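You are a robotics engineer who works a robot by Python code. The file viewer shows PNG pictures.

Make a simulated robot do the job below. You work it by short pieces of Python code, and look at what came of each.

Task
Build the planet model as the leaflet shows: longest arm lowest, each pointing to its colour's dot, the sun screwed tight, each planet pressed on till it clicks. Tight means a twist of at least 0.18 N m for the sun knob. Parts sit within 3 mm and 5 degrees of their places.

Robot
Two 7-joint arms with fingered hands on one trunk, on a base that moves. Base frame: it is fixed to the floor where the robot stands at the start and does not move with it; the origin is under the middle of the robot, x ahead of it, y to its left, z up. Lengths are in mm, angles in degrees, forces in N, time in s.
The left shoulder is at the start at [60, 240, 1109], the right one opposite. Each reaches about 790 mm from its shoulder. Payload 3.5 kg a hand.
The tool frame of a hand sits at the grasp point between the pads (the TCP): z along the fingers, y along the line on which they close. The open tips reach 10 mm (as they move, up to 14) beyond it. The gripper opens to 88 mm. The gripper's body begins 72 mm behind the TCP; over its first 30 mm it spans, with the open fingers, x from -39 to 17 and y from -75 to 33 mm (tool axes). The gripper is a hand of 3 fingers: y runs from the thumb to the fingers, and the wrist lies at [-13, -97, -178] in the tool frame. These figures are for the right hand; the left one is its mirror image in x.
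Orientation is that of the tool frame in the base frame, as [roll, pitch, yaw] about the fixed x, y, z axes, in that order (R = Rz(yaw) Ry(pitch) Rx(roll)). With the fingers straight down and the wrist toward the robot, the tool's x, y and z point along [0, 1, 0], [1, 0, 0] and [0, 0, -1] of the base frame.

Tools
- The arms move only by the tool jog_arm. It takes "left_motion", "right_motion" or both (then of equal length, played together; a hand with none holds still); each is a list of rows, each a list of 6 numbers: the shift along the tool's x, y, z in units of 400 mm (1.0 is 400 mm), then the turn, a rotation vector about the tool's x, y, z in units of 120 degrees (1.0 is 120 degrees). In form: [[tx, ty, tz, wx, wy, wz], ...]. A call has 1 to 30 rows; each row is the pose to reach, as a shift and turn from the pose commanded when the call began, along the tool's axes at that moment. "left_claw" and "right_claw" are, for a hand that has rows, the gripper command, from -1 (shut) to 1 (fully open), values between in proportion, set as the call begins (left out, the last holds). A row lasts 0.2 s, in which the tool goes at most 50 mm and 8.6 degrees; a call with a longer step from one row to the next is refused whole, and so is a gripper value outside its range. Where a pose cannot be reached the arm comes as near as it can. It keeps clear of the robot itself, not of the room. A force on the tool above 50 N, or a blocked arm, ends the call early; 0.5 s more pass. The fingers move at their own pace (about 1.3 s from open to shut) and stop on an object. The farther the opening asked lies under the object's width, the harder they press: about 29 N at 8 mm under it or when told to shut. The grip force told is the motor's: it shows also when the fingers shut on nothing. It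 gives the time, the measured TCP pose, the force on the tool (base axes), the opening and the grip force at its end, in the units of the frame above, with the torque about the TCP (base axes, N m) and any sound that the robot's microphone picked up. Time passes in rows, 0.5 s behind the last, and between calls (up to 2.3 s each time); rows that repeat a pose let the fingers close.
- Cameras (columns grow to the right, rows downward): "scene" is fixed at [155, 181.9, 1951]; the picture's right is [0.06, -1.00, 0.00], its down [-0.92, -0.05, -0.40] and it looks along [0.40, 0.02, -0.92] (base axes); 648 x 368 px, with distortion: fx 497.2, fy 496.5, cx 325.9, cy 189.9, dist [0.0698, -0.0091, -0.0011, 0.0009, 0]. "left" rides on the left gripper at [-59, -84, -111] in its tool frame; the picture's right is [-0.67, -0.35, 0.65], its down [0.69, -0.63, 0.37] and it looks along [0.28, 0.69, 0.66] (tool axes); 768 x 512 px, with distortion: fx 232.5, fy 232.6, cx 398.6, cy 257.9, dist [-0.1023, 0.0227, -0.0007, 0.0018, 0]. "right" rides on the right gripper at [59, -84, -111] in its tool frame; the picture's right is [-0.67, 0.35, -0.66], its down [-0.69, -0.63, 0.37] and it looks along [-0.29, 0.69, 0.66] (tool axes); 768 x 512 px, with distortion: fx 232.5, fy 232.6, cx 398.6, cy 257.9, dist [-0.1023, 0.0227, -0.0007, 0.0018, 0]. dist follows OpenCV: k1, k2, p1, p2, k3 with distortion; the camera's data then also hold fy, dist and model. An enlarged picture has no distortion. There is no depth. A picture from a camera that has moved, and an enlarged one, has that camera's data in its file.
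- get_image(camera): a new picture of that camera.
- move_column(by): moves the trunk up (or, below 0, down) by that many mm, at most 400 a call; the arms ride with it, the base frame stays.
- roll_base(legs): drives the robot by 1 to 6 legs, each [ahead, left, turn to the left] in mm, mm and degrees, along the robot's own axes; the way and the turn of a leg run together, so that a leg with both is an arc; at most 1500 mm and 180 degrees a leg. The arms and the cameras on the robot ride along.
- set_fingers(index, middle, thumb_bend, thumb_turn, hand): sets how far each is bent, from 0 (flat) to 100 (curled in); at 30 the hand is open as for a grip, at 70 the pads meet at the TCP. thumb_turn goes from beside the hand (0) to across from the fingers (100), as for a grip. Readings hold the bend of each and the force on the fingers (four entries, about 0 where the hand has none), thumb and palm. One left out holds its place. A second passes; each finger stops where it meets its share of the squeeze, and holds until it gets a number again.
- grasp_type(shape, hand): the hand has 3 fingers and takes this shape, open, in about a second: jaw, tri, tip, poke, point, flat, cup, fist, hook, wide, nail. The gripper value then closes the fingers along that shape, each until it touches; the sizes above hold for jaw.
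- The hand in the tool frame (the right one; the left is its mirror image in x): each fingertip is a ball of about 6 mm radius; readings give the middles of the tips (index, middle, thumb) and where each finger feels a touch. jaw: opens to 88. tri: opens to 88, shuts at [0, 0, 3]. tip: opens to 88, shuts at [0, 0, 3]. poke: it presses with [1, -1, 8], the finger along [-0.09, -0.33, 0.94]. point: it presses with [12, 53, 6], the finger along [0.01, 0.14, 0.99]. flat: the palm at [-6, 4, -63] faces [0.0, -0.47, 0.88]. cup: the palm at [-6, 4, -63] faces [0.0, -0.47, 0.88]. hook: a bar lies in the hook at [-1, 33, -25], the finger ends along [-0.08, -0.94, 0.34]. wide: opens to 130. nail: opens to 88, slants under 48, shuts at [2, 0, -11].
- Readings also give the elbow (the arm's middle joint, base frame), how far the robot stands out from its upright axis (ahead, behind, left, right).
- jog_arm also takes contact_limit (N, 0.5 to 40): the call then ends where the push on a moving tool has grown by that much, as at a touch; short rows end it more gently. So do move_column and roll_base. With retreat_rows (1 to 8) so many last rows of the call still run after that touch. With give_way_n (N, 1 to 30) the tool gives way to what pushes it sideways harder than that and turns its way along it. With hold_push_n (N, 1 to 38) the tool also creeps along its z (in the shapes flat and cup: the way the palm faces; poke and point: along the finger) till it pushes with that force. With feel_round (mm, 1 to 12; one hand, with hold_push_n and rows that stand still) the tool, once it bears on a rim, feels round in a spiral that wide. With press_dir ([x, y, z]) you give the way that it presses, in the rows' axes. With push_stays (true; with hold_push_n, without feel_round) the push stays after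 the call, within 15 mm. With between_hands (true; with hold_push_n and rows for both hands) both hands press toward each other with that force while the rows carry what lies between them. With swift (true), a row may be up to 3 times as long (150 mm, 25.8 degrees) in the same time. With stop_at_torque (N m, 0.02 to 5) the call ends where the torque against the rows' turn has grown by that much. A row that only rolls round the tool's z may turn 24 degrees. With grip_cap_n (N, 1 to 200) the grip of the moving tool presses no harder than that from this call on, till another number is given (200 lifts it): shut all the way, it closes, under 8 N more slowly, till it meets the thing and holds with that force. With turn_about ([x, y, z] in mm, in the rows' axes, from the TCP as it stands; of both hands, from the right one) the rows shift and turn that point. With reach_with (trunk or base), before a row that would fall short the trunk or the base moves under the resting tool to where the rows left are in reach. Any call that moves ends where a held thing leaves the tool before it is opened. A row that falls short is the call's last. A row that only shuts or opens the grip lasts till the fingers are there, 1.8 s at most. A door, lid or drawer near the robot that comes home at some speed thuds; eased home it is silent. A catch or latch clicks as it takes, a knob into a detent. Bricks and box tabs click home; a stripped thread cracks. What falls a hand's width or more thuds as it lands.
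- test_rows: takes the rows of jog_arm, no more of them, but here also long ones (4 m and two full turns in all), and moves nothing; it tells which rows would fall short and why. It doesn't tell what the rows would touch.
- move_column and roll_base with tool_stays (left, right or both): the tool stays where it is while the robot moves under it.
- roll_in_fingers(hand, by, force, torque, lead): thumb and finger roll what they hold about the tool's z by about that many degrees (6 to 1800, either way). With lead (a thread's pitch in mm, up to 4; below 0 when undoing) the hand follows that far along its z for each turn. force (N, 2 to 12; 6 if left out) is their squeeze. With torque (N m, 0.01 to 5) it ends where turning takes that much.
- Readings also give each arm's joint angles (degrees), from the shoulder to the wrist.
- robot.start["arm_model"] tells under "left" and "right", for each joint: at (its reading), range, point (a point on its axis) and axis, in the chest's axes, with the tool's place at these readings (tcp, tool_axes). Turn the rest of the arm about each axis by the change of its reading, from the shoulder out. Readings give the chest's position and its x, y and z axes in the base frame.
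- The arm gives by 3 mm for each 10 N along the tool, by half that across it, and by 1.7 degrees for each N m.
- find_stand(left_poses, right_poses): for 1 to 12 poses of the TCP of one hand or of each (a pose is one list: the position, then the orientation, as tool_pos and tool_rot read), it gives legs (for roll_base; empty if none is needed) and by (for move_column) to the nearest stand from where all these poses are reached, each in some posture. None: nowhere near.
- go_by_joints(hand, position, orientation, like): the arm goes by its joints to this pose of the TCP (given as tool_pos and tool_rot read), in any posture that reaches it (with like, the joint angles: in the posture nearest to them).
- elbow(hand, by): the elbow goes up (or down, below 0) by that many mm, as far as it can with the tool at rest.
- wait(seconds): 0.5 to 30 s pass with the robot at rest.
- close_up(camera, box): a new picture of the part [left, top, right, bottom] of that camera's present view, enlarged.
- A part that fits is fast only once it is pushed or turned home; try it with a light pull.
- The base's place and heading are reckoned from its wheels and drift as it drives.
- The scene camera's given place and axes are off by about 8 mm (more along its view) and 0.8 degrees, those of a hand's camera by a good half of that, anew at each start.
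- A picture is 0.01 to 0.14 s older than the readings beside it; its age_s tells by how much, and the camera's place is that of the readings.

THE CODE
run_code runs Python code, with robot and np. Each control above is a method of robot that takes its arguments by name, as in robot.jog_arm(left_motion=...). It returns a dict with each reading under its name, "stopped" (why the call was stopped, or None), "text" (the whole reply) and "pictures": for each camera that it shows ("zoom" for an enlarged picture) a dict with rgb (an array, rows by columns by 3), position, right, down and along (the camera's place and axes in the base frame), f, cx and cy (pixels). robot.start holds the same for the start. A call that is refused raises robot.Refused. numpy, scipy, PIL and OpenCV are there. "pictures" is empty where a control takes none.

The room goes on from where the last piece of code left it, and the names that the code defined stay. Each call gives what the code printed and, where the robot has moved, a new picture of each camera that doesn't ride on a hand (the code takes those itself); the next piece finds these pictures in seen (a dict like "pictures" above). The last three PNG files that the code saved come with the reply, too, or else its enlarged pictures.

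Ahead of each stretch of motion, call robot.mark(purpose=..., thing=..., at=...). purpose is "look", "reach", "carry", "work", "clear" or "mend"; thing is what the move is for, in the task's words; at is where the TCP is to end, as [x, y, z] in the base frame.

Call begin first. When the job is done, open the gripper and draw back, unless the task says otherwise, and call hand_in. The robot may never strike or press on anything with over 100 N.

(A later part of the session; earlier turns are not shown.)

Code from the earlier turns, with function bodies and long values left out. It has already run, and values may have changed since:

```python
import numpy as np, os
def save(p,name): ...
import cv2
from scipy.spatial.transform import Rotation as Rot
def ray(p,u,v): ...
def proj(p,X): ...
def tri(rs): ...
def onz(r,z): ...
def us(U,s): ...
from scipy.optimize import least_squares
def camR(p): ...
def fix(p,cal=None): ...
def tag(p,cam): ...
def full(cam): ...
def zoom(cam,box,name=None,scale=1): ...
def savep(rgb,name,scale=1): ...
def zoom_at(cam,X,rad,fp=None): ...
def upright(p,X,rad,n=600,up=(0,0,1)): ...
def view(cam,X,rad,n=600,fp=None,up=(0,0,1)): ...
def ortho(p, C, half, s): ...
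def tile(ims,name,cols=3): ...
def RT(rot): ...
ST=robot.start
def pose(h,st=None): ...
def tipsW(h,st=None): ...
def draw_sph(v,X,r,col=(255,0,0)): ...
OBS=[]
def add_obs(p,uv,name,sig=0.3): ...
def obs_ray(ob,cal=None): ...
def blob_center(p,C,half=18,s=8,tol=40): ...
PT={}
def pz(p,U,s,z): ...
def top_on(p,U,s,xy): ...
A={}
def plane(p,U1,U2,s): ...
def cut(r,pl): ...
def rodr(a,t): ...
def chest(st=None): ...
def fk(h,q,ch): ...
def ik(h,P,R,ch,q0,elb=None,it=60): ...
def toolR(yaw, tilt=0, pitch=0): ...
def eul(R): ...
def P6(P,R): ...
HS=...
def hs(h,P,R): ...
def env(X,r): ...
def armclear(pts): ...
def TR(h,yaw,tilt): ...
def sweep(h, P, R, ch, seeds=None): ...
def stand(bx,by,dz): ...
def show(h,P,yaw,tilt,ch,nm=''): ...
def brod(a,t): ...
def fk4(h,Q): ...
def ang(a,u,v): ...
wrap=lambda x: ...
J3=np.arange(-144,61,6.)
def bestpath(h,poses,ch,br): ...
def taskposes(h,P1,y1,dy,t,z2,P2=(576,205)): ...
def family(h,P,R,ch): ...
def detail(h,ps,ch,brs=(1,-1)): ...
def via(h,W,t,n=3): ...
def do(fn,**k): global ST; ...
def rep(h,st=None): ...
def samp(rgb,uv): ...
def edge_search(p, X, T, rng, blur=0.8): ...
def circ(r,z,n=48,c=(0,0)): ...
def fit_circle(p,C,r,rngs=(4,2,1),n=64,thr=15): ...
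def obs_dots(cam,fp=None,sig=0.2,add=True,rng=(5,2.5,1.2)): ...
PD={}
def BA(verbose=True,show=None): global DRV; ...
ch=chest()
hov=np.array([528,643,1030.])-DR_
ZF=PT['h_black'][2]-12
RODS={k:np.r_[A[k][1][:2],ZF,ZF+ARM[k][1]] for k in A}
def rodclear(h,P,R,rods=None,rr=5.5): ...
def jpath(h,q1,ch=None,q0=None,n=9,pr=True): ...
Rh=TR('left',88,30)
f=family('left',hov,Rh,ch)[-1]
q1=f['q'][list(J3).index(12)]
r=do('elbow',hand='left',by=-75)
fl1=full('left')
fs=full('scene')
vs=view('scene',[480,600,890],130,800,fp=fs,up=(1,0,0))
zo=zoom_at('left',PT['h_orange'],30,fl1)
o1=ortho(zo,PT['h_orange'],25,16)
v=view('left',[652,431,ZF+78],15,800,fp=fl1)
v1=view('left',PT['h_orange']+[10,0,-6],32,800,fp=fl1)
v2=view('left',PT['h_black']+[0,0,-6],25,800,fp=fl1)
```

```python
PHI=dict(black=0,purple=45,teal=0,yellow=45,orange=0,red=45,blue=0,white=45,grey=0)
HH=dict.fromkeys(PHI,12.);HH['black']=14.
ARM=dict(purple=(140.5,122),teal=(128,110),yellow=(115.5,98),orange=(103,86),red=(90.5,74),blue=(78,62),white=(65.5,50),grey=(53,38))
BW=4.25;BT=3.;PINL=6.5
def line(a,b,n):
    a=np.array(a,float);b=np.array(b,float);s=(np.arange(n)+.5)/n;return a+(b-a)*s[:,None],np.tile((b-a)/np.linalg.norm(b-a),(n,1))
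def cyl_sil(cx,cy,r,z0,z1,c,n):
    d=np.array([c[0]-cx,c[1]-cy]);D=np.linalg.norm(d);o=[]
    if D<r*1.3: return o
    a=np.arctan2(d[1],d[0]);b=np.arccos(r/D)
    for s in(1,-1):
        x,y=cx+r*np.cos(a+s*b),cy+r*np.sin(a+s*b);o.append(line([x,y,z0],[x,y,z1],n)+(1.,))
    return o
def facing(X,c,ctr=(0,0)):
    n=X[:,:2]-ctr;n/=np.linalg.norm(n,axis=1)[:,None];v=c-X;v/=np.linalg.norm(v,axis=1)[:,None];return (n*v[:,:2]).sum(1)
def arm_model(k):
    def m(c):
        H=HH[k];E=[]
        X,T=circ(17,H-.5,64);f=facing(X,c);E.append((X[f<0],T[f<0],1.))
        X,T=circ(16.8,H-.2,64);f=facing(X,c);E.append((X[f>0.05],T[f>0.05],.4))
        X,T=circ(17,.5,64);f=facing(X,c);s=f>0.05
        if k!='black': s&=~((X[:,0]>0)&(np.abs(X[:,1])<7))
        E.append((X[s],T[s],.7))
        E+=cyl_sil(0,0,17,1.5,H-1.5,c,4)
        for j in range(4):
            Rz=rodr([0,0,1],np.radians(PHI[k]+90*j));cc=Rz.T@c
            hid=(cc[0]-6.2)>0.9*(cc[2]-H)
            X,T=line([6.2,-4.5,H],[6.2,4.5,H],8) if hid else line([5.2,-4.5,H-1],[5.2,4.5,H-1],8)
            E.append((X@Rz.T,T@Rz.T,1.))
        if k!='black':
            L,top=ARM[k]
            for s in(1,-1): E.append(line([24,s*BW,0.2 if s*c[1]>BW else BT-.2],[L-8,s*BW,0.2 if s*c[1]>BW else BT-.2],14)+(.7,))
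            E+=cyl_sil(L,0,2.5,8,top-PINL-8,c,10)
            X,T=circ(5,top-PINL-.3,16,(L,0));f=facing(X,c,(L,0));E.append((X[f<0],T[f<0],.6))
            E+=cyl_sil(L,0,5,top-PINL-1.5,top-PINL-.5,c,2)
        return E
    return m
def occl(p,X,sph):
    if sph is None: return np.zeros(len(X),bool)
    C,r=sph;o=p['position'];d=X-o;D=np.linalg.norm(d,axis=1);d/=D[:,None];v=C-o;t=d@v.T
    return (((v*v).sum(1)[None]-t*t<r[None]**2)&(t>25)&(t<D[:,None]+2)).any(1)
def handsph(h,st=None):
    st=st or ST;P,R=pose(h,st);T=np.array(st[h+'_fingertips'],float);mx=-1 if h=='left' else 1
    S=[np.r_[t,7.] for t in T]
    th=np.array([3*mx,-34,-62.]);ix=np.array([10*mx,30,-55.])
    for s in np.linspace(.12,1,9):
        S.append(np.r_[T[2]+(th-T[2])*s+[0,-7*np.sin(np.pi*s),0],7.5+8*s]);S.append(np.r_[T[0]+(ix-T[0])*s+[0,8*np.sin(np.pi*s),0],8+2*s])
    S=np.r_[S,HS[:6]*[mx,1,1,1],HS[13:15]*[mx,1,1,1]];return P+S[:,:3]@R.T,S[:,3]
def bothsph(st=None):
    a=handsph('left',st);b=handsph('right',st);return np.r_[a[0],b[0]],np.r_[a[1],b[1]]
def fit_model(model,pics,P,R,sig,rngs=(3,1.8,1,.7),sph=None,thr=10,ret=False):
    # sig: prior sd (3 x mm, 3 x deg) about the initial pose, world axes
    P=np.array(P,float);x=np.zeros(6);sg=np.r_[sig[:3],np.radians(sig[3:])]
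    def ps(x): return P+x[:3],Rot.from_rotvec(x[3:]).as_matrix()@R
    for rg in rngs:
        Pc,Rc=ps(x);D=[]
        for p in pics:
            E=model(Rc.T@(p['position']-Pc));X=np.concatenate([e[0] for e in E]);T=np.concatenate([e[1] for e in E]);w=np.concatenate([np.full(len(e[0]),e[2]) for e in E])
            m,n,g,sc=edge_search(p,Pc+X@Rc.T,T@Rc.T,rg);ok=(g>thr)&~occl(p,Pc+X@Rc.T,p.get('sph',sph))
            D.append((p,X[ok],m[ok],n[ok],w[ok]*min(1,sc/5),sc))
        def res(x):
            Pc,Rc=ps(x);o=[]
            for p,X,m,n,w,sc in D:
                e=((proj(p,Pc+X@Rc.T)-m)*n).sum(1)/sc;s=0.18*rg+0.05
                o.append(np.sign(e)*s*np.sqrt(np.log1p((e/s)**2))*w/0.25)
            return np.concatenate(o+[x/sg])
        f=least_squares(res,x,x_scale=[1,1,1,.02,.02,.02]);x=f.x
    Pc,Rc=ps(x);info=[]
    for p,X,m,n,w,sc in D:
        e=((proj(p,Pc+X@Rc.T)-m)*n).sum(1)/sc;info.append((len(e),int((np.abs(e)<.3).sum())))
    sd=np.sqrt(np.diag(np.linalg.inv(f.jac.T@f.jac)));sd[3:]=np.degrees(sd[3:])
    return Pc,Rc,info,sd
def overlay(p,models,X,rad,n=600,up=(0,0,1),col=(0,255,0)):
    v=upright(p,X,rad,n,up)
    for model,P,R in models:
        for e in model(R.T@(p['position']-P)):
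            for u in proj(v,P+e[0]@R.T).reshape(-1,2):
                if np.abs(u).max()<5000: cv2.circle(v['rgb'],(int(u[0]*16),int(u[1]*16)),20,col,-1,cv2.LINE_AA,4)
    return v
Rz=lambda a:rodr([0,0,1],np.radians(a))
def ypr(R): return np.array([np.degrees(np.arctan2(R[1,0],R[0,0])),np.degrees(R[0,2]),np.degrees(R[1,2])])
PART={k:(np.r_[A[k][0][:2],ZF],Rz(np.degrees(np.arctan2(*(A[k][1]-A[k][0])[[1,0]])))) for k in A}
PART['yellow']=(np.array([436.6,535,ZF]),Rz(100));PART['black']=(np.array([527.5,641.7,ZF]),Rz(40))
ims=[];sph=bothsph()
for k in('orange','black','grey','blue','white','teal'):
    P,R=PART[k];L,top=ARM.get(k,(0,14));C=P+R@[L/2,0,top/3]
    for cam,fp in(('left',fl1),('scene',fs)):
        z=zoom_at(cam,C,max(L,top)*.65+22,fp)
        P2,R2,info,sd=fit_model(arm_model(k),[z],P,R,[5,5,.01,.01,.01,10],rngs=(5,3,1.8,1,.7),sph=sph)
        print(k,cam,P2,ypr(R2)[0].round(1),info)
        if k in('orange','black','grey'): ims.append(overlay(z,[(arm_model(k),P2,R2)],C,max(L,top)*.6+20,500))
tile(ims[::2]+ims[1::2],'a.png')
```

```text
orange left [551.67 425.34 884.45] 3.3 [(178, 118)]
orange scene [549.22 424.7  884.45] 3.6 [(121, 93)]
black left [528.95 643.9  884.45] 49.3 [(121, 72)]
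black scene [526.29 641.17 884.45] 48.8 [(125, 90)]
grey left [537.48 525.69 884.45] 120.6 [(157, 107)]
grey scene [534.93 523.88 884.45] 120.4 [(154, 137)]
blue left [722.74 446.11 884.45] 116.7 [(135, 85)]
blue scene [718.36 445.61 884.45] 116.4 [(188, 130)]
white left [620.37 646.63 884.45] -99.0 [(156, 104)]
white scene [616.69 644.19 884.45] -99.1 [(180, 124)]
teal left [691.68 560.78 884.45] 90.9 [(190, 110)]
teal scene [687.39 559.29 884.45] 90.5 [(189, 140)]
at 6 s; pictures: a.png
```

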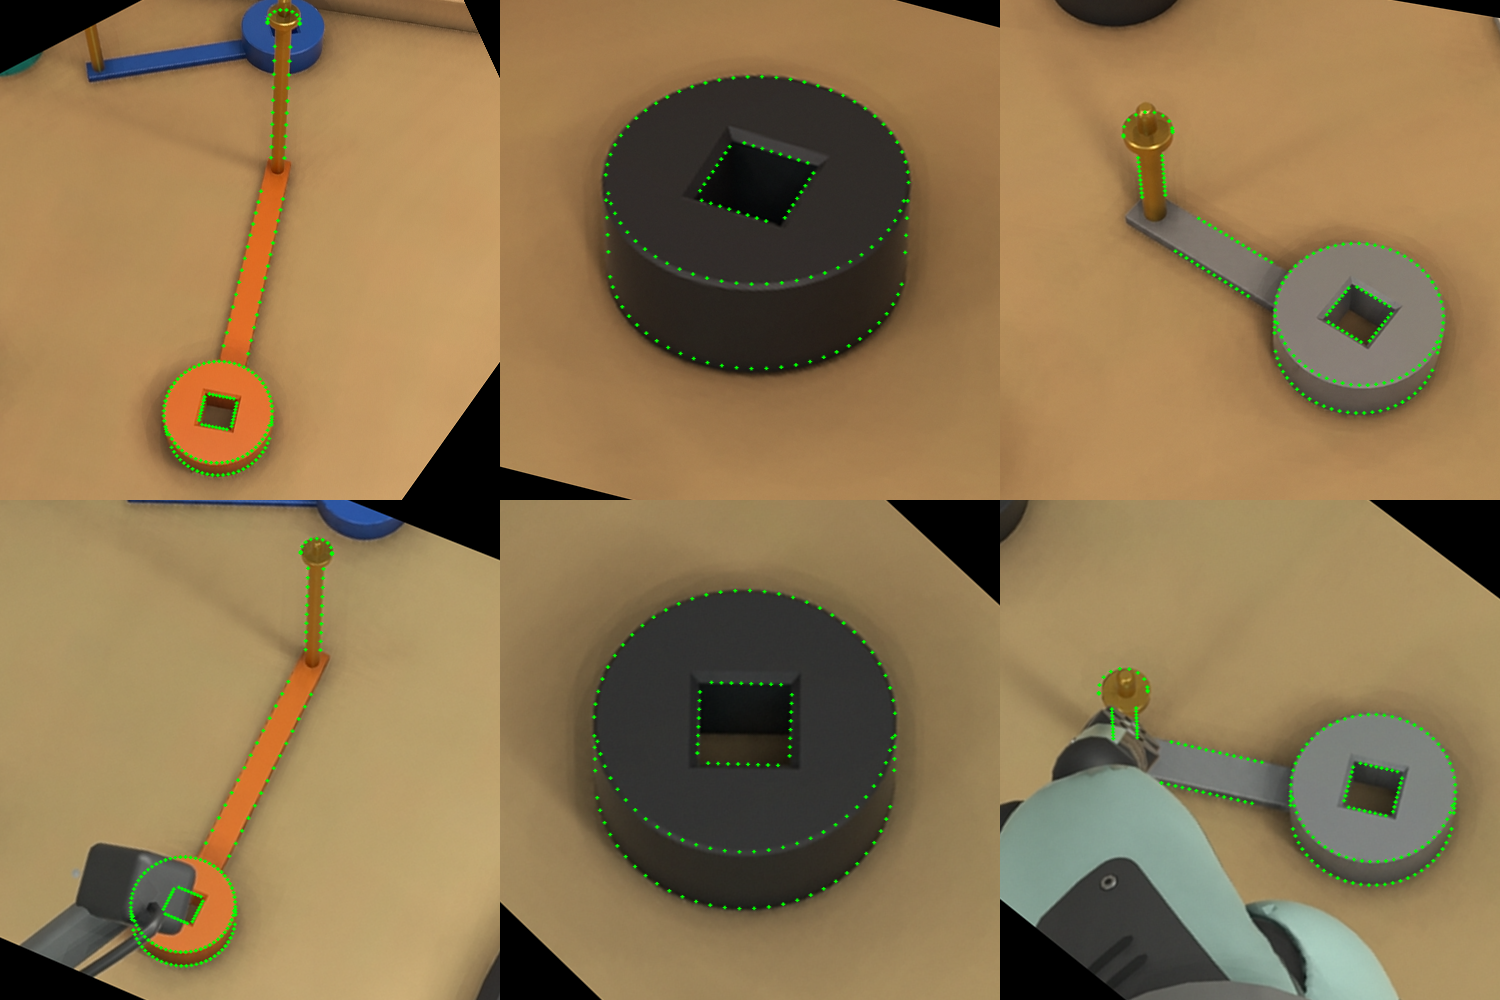

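```python
OBS[:]=[o[:4]+('sp_top',)+o[5:] if isinstance(o[4],str) and o[4]=='h_black' else o for o in OBS];PT['sp_top']=PT.pop('h_black')
def obs_part(cam,k,fp=None,add=True,sig=.2,rng=(5,3,1.8,1,.7),upd=False):
    fp=fp or full(cam);P,R=PART[k];L,top=ARM.get(k,(0,14));C=P+R@[L/2,0,top/3]
    z=zoom_at(cam,C,max(L,top)*.65+22,fp)
    P2,R2,info,sd=fit_model(arm_model(k),[z],P,R,[5,5,.01,.01,.01,10],rngs=rng,sph=bothsph())
    good=info[0][1]>55
    print(k,cam,P2,ypr(R2)[0].round(1),info,good)
    if add and good: add_obs(z,proj(z,P2+[0,0,HH[k]]),'h_'+k if k!='black' else 'sp_top',sig)
    if upd and good: PART[k]=(P2,R2)
    return z,P2,R2
PART['black']=(PART['black'][0],Rz(49))
for k in('orange','black','grey','blue','white','teal'):
    obs_part('left',k,fl1,upd=True)
    if k!='orange': obs_part('scene',k,fs,sig=.25)
for k in('red','purple'): obs_part('scene',k,fs,sig=.25,upd=True)
BA(show=['tip','dot_blue','sp_top','h_orange','h_grey'])
NPRE=len(OBS)
r=do('roll_base',legs=[[70,165,0]])
rep('left');rep('right');print(r['stands out'],r['robot x, y, heading'])
```

```text
orange left [551.67 425.33 884.45] 3.3 [(178, 120)] True
black left [528.93 643.92 884.45] 49.9 [(117, 74)] True
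black scene [526.29 641.17 884.45] 49.3 [(123, 88)] True
grey left [537.49 525.69 884.45] 120.6 [(156, 106)] True
grey scene [534.9  523.79 884.45] 120.4 [(158, 136)] True
blue left [722.74 446.12 884.45] 116.7 [(139, 87)] True
blue scene [718.25 445.42 884.45] 116.4 [(188, 123)] True
white left [620.37 646.63 884.45] -99.0 [(155, 104)] True
white scene [616.69 644.19 884.45] -99.1 [(181, 124)] True
teal left [691.68 560.78 884.45] 90.9 [(190, 110)] True
teal scene [687.36 559.26 884.45] 90.5 [(190, 134)] True
red scene [ 750.4  -224.45  884.45] 97.3 [(179, 110)] True
purple scene [ 433.18 -267.48  884.45] 92.1 [(75, 53)] False
scene [ 0.27  0.31 -0.26] [-8.03 -4.96 -7.02] sd [0.17 0.14 0.12] [2.69 3.1  1.57]
left [ 0.09 -0.23  0.12] [3.72 0.35 2.24] sd [0.11 0.11 0.11] [0.6  0.57 0.9 ]
right [-0.24 -0.18  0.04] [ 3.59 -0.43 -4.9 ] sd [0.14 0.13 0.11] [0.62 0.62 1.26]
drive [0. 0.] -0.0 cost 21 88 dot dia 179.08
pose rms 0.055 0.17 fixed [0.93 0.44 1.41 0.76 0.38 1.76]
tip [ 575.93  205.93 1040.46] [1.1  0.5  1.24] [0.01 0.02 0.1 ]
dot_blue [665.63 210.39 908.09] [1.26 0.65 1.44] [0.14 0.05 0.07 0.05 0.06]
sp_top [526.79 641.2  900.88] [0.72 1.   1.42] [0.31 0.41 0.05 0.12]
h_orange [550.09 425.13 897.62] [0.76 0.6  1.35] [0.05 0.1  0.37 0.04]
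h_grey [535.78 524.61 897.72] [0.68 0.77 1.36] [0.48 0.34 0.52 0.15 0.14]
left t 8.3 pos [527.7, 639.6, 1028.3] rot [-180.0, 29.9, 178.0] F [-0.3, 0.4, -1.0] T [-0.01, 0.01, 0.03] w 87.9 gf 0.0 ff [0.1, 0.0, 0.0, 0.0, 0.0, 0.0]
   tips [[-1.3, 49.2, 1.8], [7.7, -2.7, -39.1], [0.2, -49.7, 0.7]] q [18.3, 37.6, 13.5, 119.5, 54.1, -138.7, 142.6] elbow [206.2, 584.8, 996.4] chest [64.3, 168.1, 1216.1]
right t 8.3 pos [411.2, 202.9, 1284.3] rot [-179.7, 0.1, 90.2] F [0.4, 1.0, -0.1] T [-0.01, -0.01, 0.03] w 87.7 gf 0.0 ff [0.0, 0.0, 0.0, 0.1, 0.1, 0.0]
   tips [[4.3, 49.6, 2.1], [-8.8, 50.2, 3.1], [-0.9, -50.2, 1.0]] q [143.0, 43.2, -83.9, 109.6, -107.4, 101.1, -115.0] elbow [300.5, -100.2, 1486.4] chest [64.3, 168.1, 1216.1]
[471.0, 251.0, 532.0, 315.0] [67.1, 166.8, 0.0]
at 8 s; pictures: scene, 098_zoom.png, 099_zoom.png, 100_zoom.png
```

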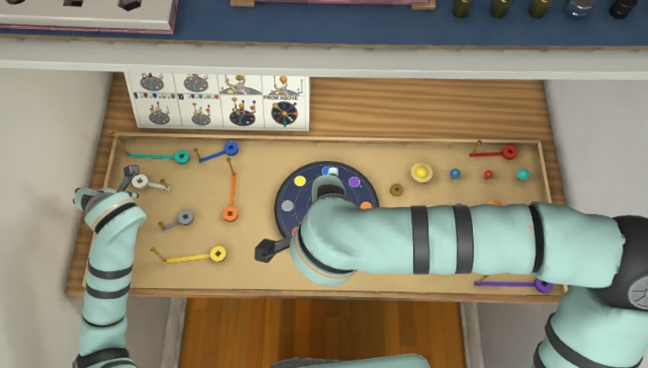

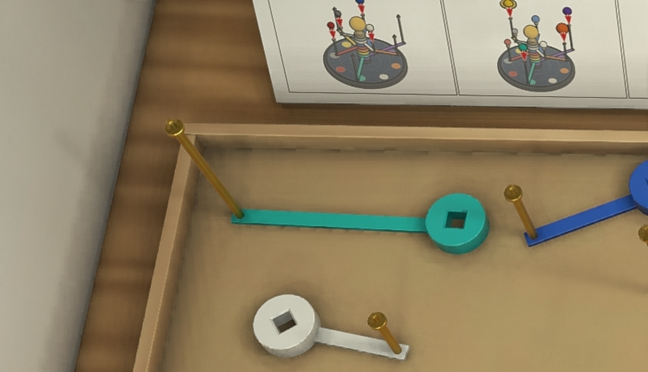

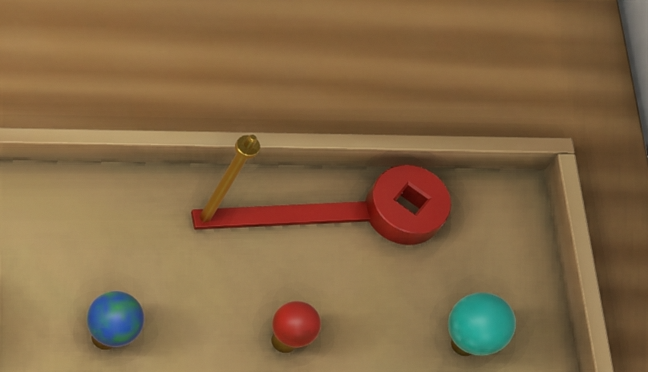

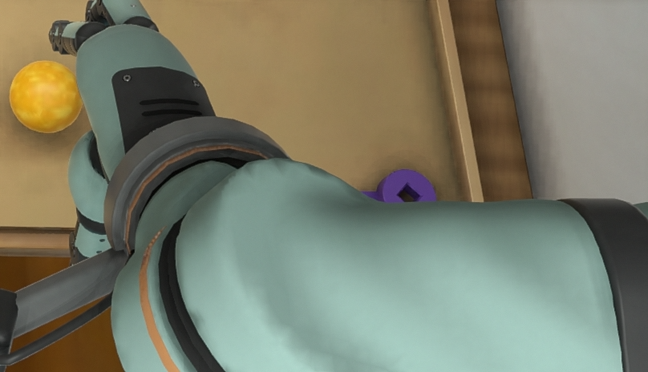

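```python
print([l for l in r['text'].split('\n') if not l.startswith(('left_','right_'))])
fl1=full('left');fr1=full('right');fs=full('scene')
savep(fl1['rgb'],'a.png');savep(fr1['rgb'],'b.png')
ZF=PT['h_orange'][2]-12
for k in PART:
    nm='h_'+k if k!='black' else 'sp_top'
    PART[k]=(np.r_[(PT[nm] if nm in PT else PART[k][0])[:2],ZF],PART[k][1])
H=onz(ray(fs,218,254),ZF+12);Fo=onz(ray(fs,165,260),ZF+3);print(H,Fo)
PART['yellow']=(np.r_[H[:2],ZF],Rz(np.degrees(np.arctan2(*(Fo-H)[[1,0]]))))
for k in PART:
    if k!='black': z,P,R=obs_part('scene',k,fs,add=False,upd=k in('yellow','purple'))
savep(zoom('scene',[100,125,290,300])['rgb'],'c.png',2)
```

```text
['clock: 8.3', 'trunk travel left (down, up): [-292.0, 162.0]', 'robot x, y, heading: [67.1, 166.8, 0.0]', 'stands out: [471.0, 251.0, 532.0, 315.0]', 'chest position: [64.3, 168.1, 1216.1]', 'chest axes: [[0.9973, 0.0013, -0.0739], [-0.0016, 1.0, -0.0032], [0.0739, 0.0033, 0.9973]]']
[453.14 438.12 897.62] [435.48 553.34 888.62]
teal scene [688.37 559.99 885.62] 90.5 [(189, 132)] True
blue scene [719.22 446.08 885.62] 116.4 [(188, 133)] True
white scene [618.1  645.12 885.62] -99.2 [(118, 53)] False
orange scene [549.97 425.4  885.62] 3.5 [(189, 158)] True
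red scene [ 750.56 -223.7   885.62] 97.3 [(178, 105)] True
purple scene [ 433.18 -266.08  885.62] 93.3 [(150, 90)] True
grey scene [535.8  524.48 885.62] 119.1 [(183, 145)] True
yellow scene [454.58 438.65 885.62] 100.5 [(185, 158)] True
at 8 s; pictures: a.png, b.png, c.png
```

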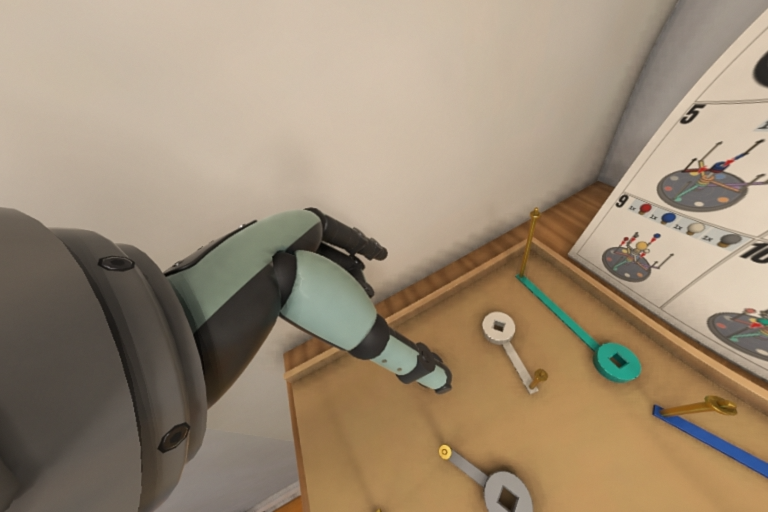

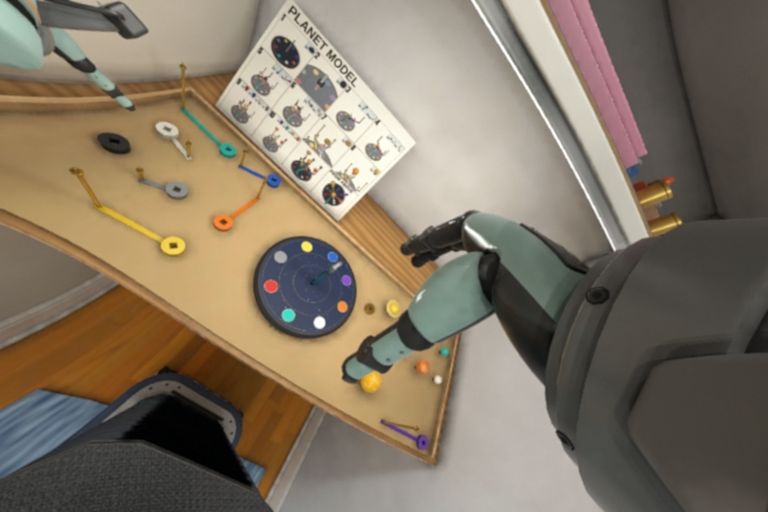

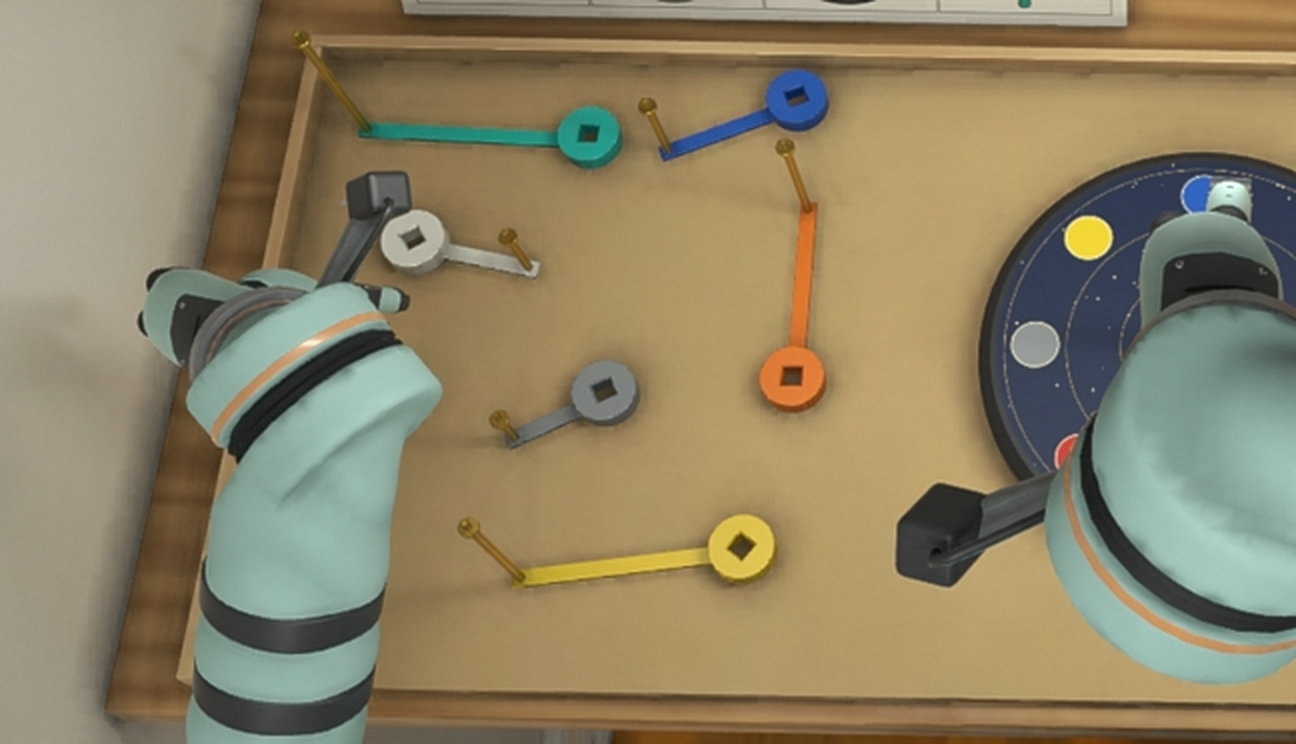

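```python
obs_dots('right',fr1,rng=(7,4,2,1.2))
for k in('grey','white','teal'): obs_part('left',k,fl1,rng=(7,5,3,1.8,1,.7))
for k in('orange','black','grey','blue','white','teal'): obs_part('right',k,fr1,rng=(7,5,3,1.8,1,.7),sig=.3)
BA(show=['tip','dot_blue','sp_top','h_orange','h_grey','h_teal'])
def upd_parts():
    global ZF,RODS
    ZF=PT['h_orange'][2]-12
    for k in PART:
        nm='h_'+k if k!='black' else 'sp_top'
        if k not in PLACED: PART[k]=(np.r_[(PT[nm] if nm in PT and k!='yellow' else PART[k][0])[:2],ZF],PART[k][1])
    rods()
def rods():
    global RODS
    RODS={k:np.r_[(P+R@[ARM[k][0],0,ARM[k][1]])[:2],P[2],P[2]+ARM[k][1]] for k,(P,R) in PART.items() if k in ARM}
PLACED=[];upd_parts()
ch=chest()
for y in(35,45,55,65):
    P=PART['black'][0]+[0,0,10];R=TR('left',y,30);X,rr_=hs('left',P,R)
    f=family('left',P,R,ch)[-1];i=f['sc'].argmax()
    print(y,rodclear('left',P,R),env(X,rr_)[:,0].min().round(),f['q'][i].round(),f['E'][i].round(),f['sc'][i].round(),J3[f['sc']>5])
```

```text
right dots {'blue': [0.9, -2.0], 'purple': [0.9, -2.1], 'orange': [0.9, -2.0], 'white': [0.9, -2.0], 'teal': [0.9, -2.0], 'red': [0.9, -2.0], 'grey': [0.8, -2.1], 'yellow': [0.8, -2.1]}
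grey left [532.03 520.55 885.62] 113.3 [(76, 53)] False
white left [614.24 640.85 885.62] -99.7 [(158, 105)] True
teal left [684.69 555.6  885.62] 90.5 [(185, 148)] True
orange right [551.03 423.12 885.62] 3.5 [(191, 139)] True
black right [528.27 639.42 885.62] 49.9 [(118, 96)] True
grey right [536.81 522.23 885.62] 119.3 [(183, 126)] True
blue right [720.46 443.92 885.62] 116.6 [(176, 130)] True
white right [618.92 642.5  885.62] -99.2 [(160, 124)] True
teal right [689.25 557.49 885.62] 90.4 [(188, 142)] True
scene [ 0.14  0.4  -0.39] [-7.51 -5.94 -6.2 ] sd [0.16 0.13 0.13] [2.58 2.94 1.54]
left [ 0.1  -0.12  0.11] [3.4  0.53 2.71] sd [0.11 0.1  0.11] [0.57 0.53 0.83]
right [-0.35 -0.23 -0.05] [ 3.77 -0.8  -5.66] sd [0.12 0.11 0.1 ] [0.59 0.57 1.12]
drive [-0.81 -2.35] 0.16 cost 28 104 dot dia 178.7
pose rms 0.078 0.24 fixed [0.85 0.52 1.22 0.78 0.37 1.48]
tip [ 574.51  203.62 1040.63] [1.27 0.65 1.16] [0.03 0.02 0.07]
dot_blue [663.73 208.07 908.49] [1.37 0.71 1.34] [0.13 0.02 0.05 0.03 0.01 0.06]
sp_top [524.38 637.69 900.81] [0.74 0.84 1.34] [0.2  0.37 0.03 0.12 0.09]
h_orange [547.87 422.24 898.08] [0.88 0.57 1.24] [0.08 0.07 0.49 0.03 0.13]
h_grey [533.41 521.28 898.18] [0.76 0.63 1.25] [0.51 0.31 0.53 0.16 0.16 0.08]
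h_teal [685.11 556.24 898.22] [0.94 0.74 1.24] [0.5  0.42 0.11 0.35 0.09 0.09]
35 {'grey': (41, 16), 'yellow': (28, 13)} 47.0 [  2.  34.  24. 100.  65. -76.  52.] [123. 582. 968.] 32.0 [ 6. 12. 18. 24. 30. 36. 42. 48. 54. 60.]
45 {'grey': (37, 16), 'yellow': (25, 13)} 69.0 [  2.  29.  24. 105.  53. -79.  64.] [122. 564. 956.] 35.0 [ 0.  6. 12. 18. 24. 30. 36. 42. 48. 54. 60.]
55 {'grey': (35, 12), 'yellow': (27, 13)} 71.0 [  1.  32.  18. 108.  44. -79.  83.] [114. 575. 963.] 36.0 [ 0.  6. 12. 18. 24. 30. 36. 42. 48. 54. 60.]
65 {'grey': (30, 11), 'yellow': (16, 1)} 74.0 [  1.  35.  12. 110.  36. -83. 102.] [115. 585. 970.] 34.0 [-6.  0.  6. 12. 18. 24. 30. 36. 42. 48. 54. 60.]
at 8 s; pictures: 122_zoom.png, 123_zoom.png, 124_zoom.png
```

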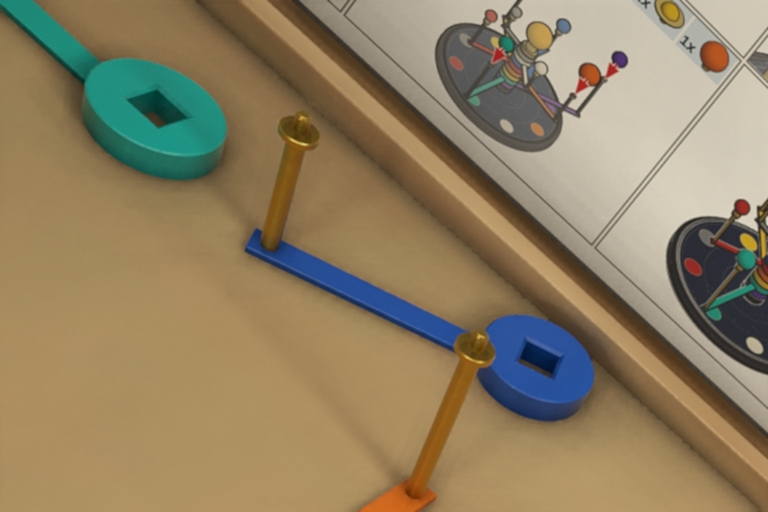

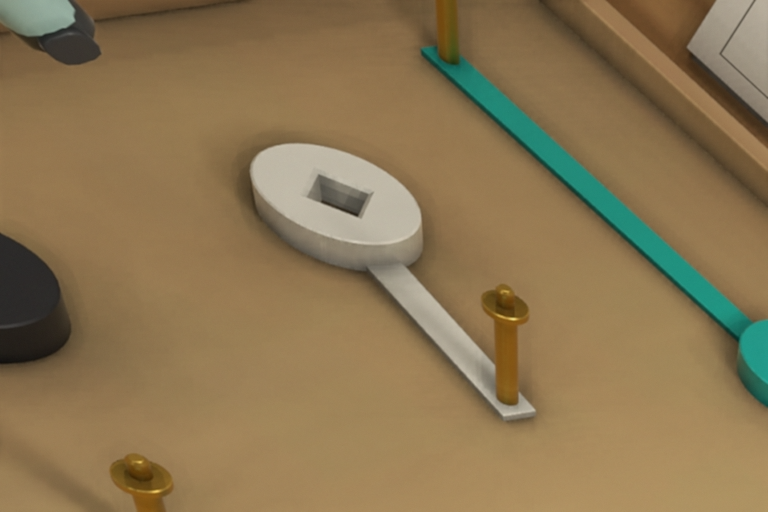

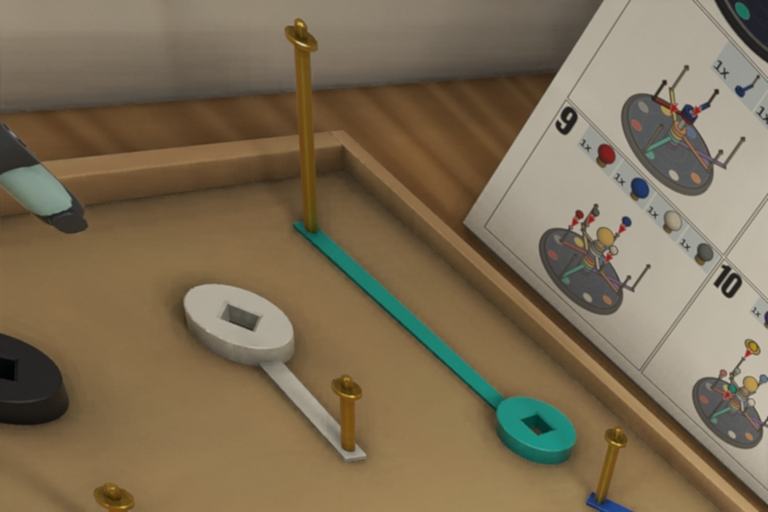

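```python
from scipy.interpolate import PchipInterpolator
B0=np.array([[0,1,0],[1,0,0],[0,0,-1.]])
def ytp(R):
    e=Rot.from_matrix(B0.T@R).as_euler('xyz',degrees=True);return np.array([-e[2],e[1],e[0]])
def W6(P,R,near=None):
    a=ytp(R)
    if near is not None: a[0]=near+wrap(a[0]-near)
    return np.r_[P,a]
def wp(h,P,yaw,tilt,pitch=0): return np.r_[P,yaw,tilt if h=='right' else -tilt,pitch]
def plan(h,wps,v=42,w=7.5,n=None,start=None,vend=None):
    P0,R0=start or pose(h);Wp=np.array([W6(P0,R0,wps[0][3])]+list(wps),float)
    d=np.maximum(np.linalg.norm(np.diff(Wp[:,:3],axis=0),axis=1)/v,np.linalg.norm(np.diff(Wp[:,3:],axis=0),axis=1)/w)+1e-3
    t=np.r_[0,np.cumsum(d)];f=PchipInterpolator(t,Wp);u=np.linspace(0,t[-1],400);X=f(u)
    ds=np.maximum(np.linalg.norm(np.diff(X[:,:3],axis=0),axis=1)/v,np.linalg.norm(np.diff(X[:,3:],axis=0),axis=1)/w)+1e-9
    s=np.r_[0,np.cumsum(ds)];S=s[-1]
    def prof(N):
        i=np.arange(N)+.5;return np.minimum(1,np.minimum(i/1.5,(N-i)/2.2))
    N=n or 1
    while prof(N).sum()<S and n is None: N+=1
    p=np.cumsum(prof(N));X=f(np.interp(p/p[-1]*S,s,u))
    return [(x[:3],toolR(*x[3:])) for x in X]
def torows(h,ps,start=None):
    P0,R0=start or pose(h)
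    return [np.r_[R0.T@(P-P0)/400,np.degrees(Rot.from_matrix(R0.T@R).as_rotvec())/120].tolist() for P,R in ps]
def claw(w): return float(np.clip(w/44-1,-1,1))
def go(h,wps,w_open=None,v=42,w=7.5,hold=0,**k):
    ps=plan(h,wps,v,w);rows=torows(h,ps+[ps[-1]]*hold)
    if w_open is not None: k[h+'_claw']=claw(w_open)
    k[h+'_motion']=rows
    return do('jog_arm',**k)
def go2(wl,wr,ol=None,orr=None,v=42,w=7.5,**k):
    n=max(len(plan('left',wl,v,w)),len(plan('right',wr,v,w)))
    k['left_motion']=torows('left',plan('left',wl,v,w,n));k['right_motion']=torows('right',plan('right',wr,v,w,n))
    if ol is not None:k['left_claw']=claw(ol)
    if orr is not None:k['right_claw']=claw(orr)
    return do('jog_arm',**k)
def check(h,wps,v=42,w=7.5,step=1,skip=()):
    ps=plan(h,wps,v,w);print(len(ps),'rows',robot.test_rows(**{h+'_motion':torows(h,ps)})['text'])
    m={};e=np.full(4,999.)
    for P,R in ps:
        for k,c in rodclear(h,P,R,{a:b for a,b in RODS.items() if a not in skip}).items(): m[k]=min(m.get(k,(99,)),c)
        X,r=hs(h,P,R);e=np.minimum(e,env(X,r).min(0))
    print('  rods',m,'env',e.round());return ps
Pk=PART['black'][0]
w_=[wp('left',Pk+[0,0,42],50,30)]
check('left',w_)
robot.mark(purpose='reach',thing='black spacer',at=(Pk+[0,0,10]).tolist())
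r=go('left',w_,w_open=56,v=30,w=6)
rep('left');print(r['stands out'],w_)
fl1=full('left');savep(fl1['rgb'],'a.png')
```

```text
7 rows every row is in reach
left fingertips at the last pose, as now bent (base frame): [[556.0, 673.0, 928.0], [501.0, 651.0, 959.0], [492.0, 598.0, 929.0]]
  rods {'grey': (36, 16)} env [ 70. 858.  16. 194.]
left t 10.4 pos [523.5, 635.4, 928.8] rot [179.7, 30.2, 139.8] F [-0.3, -1.0, -0.5] T [-0.01, 0.04, -0.03] w 53.8 gf 0.2 ff [0.0, 0.0, 0.0, 0.0, 0.1, 0.1]
   tips [[-0.5, 33.9, 2.5], [7.7, -2.7, -39.1], [0.5, -34.7, 2.9]] q [-3.0, 49.9, 11.5, 110.1, 53.4, -72.9, 90.5] elbow [102.6, 638.6, 1024.1] chest [62.8, 165.0, 1216.8]
   extra {"left joints allow a turn about the tool's z of": [40.0, -60.0]}
[487.0, 251.0, 545.0, 317.0] [array([524.38, 637.69, 928.08,  50.  , -30.  ,   0.  ])]
at 10 s; pictures: scene, a.png
```

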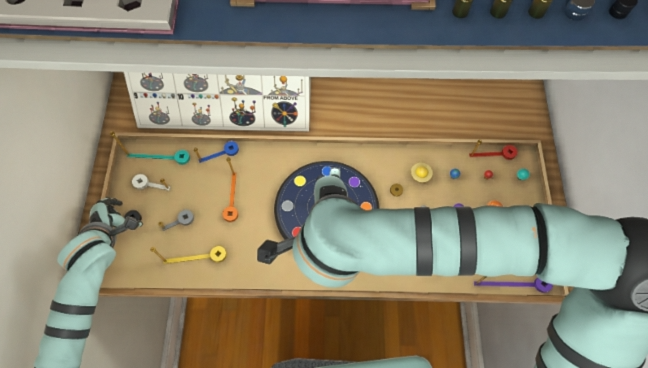

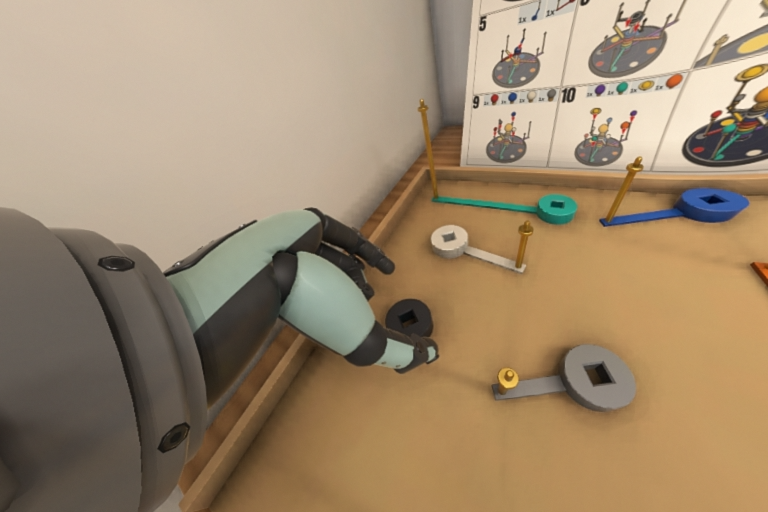

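```python
for k in('black','grey','white','teal','blue'): z,P,R=obs_part('left',k,fl1)
BA(show=['tip','dot_blue','sp_top','h_orange','h_grey','h_teal']);upd_parts()
fl1=full('left')
z,P,R=obs_part('left','black',fl1,add=False)
v=overlay(z,[(arm_model('black'),P,R)],P+[0,0,7],30,700)
v2=view('left',pose('left')[0],50,700,fp=fl1)
for t in tipsW('left'): draw_sph(v2,t,6)
tile([v,v2],'a.png');print(ZF,PD[('left',)+tuple(np.round(fl1['pos0'],1))])
```

```text
black left [526.06 637.27 886.08] 50.3 [(80, 61)] True
grey left [534.66 520.42 886.08] 120.8 [(173, 126)] True
white left [616.13 640.02 886.08] -101.5 [(162, 107)] True
teal left [686.13 555.4  886.08] 89.8 [(180, 129)] True
blue left [717.07 442.29 886.08] 117.2 [(179, 134)] True
scene [ 0.16  0.47 -0.32] [-8.45 -5.55 -6.32] sd [0.15 0.13 0.12] [2.51 2.85 1.48]
left [ 0.14 -0.08  0.07] [3.14 0.76 2.15] sd [0.1  0.1  0.11] [0.52 0.51 0.77]
right [-0.37 -0.18 -0.04] [ 3.72 -0.87 -6.3 ] sd [0.12 0.11 0.1 ] [0.58 0.56 1.06]
drive [-0.55 -2.6 ] 0.09 cost 31 109 dot dia 178.64
pose rms 0.076 0.26 fixed [1.   0.72 1.45 0.69 0.51 1.25]
tip [ 574.26  203.21 1041.36] [1.19 0.58 1.03] [0.02 0.02 0.07]
dot_blue [663.51 207.43 909.32] [1.27 0.62 1.15] [0.14 0.02 0.06 0.03 0.02 0.04]
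sp_top [524.93 636.99 901.35] [0.61 0.65 1.2 ] [0.17 0.36 0.04 0.12 0.11 0.04]
h_orange [548.05 421.65 898.73] [0.78 0.48 1.02] [0.07 0.08 0.5  0.05 0.14]
h_grey [533.75 520.62 898.82] [0.63 0.47 0.99] [0.32 0.53 0.13 0.16 0.05 0.05]
h_teal [685.49 555.44 898.78] [0.78 0.57 1.01] [0.48 0.12 0.29 0.11 0.09 0.09]
black left [525.51 636.93 886.73] 50.6 [(82, 66)] True
886.7325063617634 [-0.   -0.    0.   -0.37  0.3   0.09]
at 10 s; pictures: a.png
```

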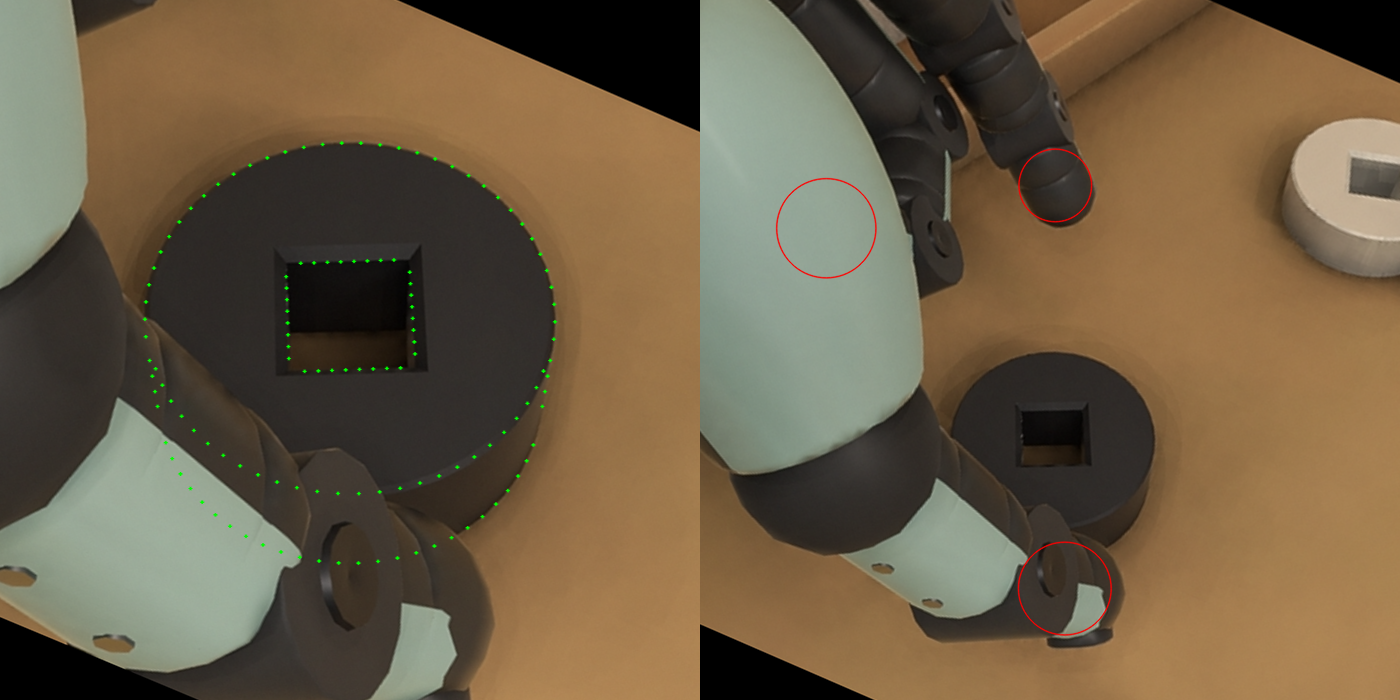

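```python
def grasp_wp(h,C,yaw,tilt,tz=3.2):
    R=TR(h,yaw,tilt);return wp(h,np.array(C)-R@[0,-0.4,tz],yaw,tilt)
def shut(h,cap,n=1,**k): return do('jog_arm',**{h+'_motion':[[0]*6]*n,h+'_claw':-1,'grip_cap_n':cap},**k)
g=grasp_wp('left',[525.3,637,ZF+8.8],50,30)
r=go('left',[g],v=12,contact_limit=4);rep('left');print(g,r['stands out'])
if not r['stopped']:
    r=shut('left',15);rep('left')
fl1=full('left')
v2=view('left',pose('left')[0],40,700,fp=fl1)
for t in tipsW('left'): draw_sph(v2,t,6)
v3=view('right',pose('left')[0],60,700)
tile([v2,v3],'a.png')
```

```text
left t 12.3 pos [523.1, 638.7, 899.9] rot [-179.8, 29.8, 140.1] F [-0.5, 0.3, 0.2] T [-0.03, -0.01, -0.03] w 53.8 gf 0.1 ff [0.0, 0.1, 0.0, 0.0, 0.0, 0.0]
   tips [[-0.5, 33.9, 2.5], [7.7, -2.7, -39.1], [0.5, -34.7, 2.9]] q [-3.1, 47.6, 9.6, 106.4, 50.1, -68.4, 87.4] elbow [100.7, 630.5, 1013.5] chest [62.7, 164.9, 1216.8]
   extra {"left joints allow a turn about the tool's z of": [40.0, -80.0]}
[524.33 638.33 898.3   50.   -30.     0.  ] [488.0, 251.0, 541.0, 317.0]
left t 14.2 pos [523.2, 638.8, 900.0] rot [-179.8, 29.8, 140.1] F [0.0, 0.5, -0.1] T [-0.03, -0.04, -0.01] w 28.3 gf 14.8 ff [13.4, 0.1, 0.0, 0.0, 13.4, 0.0]
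   tips [[0.8, 19.2, 3.3], [8.2, -3.2, -44.7], [0.2, -22.1, 2.6]] q [-3.1, 47.6, 9.6, 106.4, 50.1, -68.4, 87.4] elbow [100.7, 630.5, 1013.5] chest [62.8, 165.0, 1216.8]
   extra {'left_mean force': [-0.09, -0.05, -0.15], 'left_touch': [[1.3, 15.7, 2.4], None, [-0.4, -18.2, 1.4]], 'right_mean force': [-0.13, -0.05, 0.14], "left joints allow a turn about the tool's z of": [40.0, -80.0]}
at 14 s; pictures: scene, a.png
```

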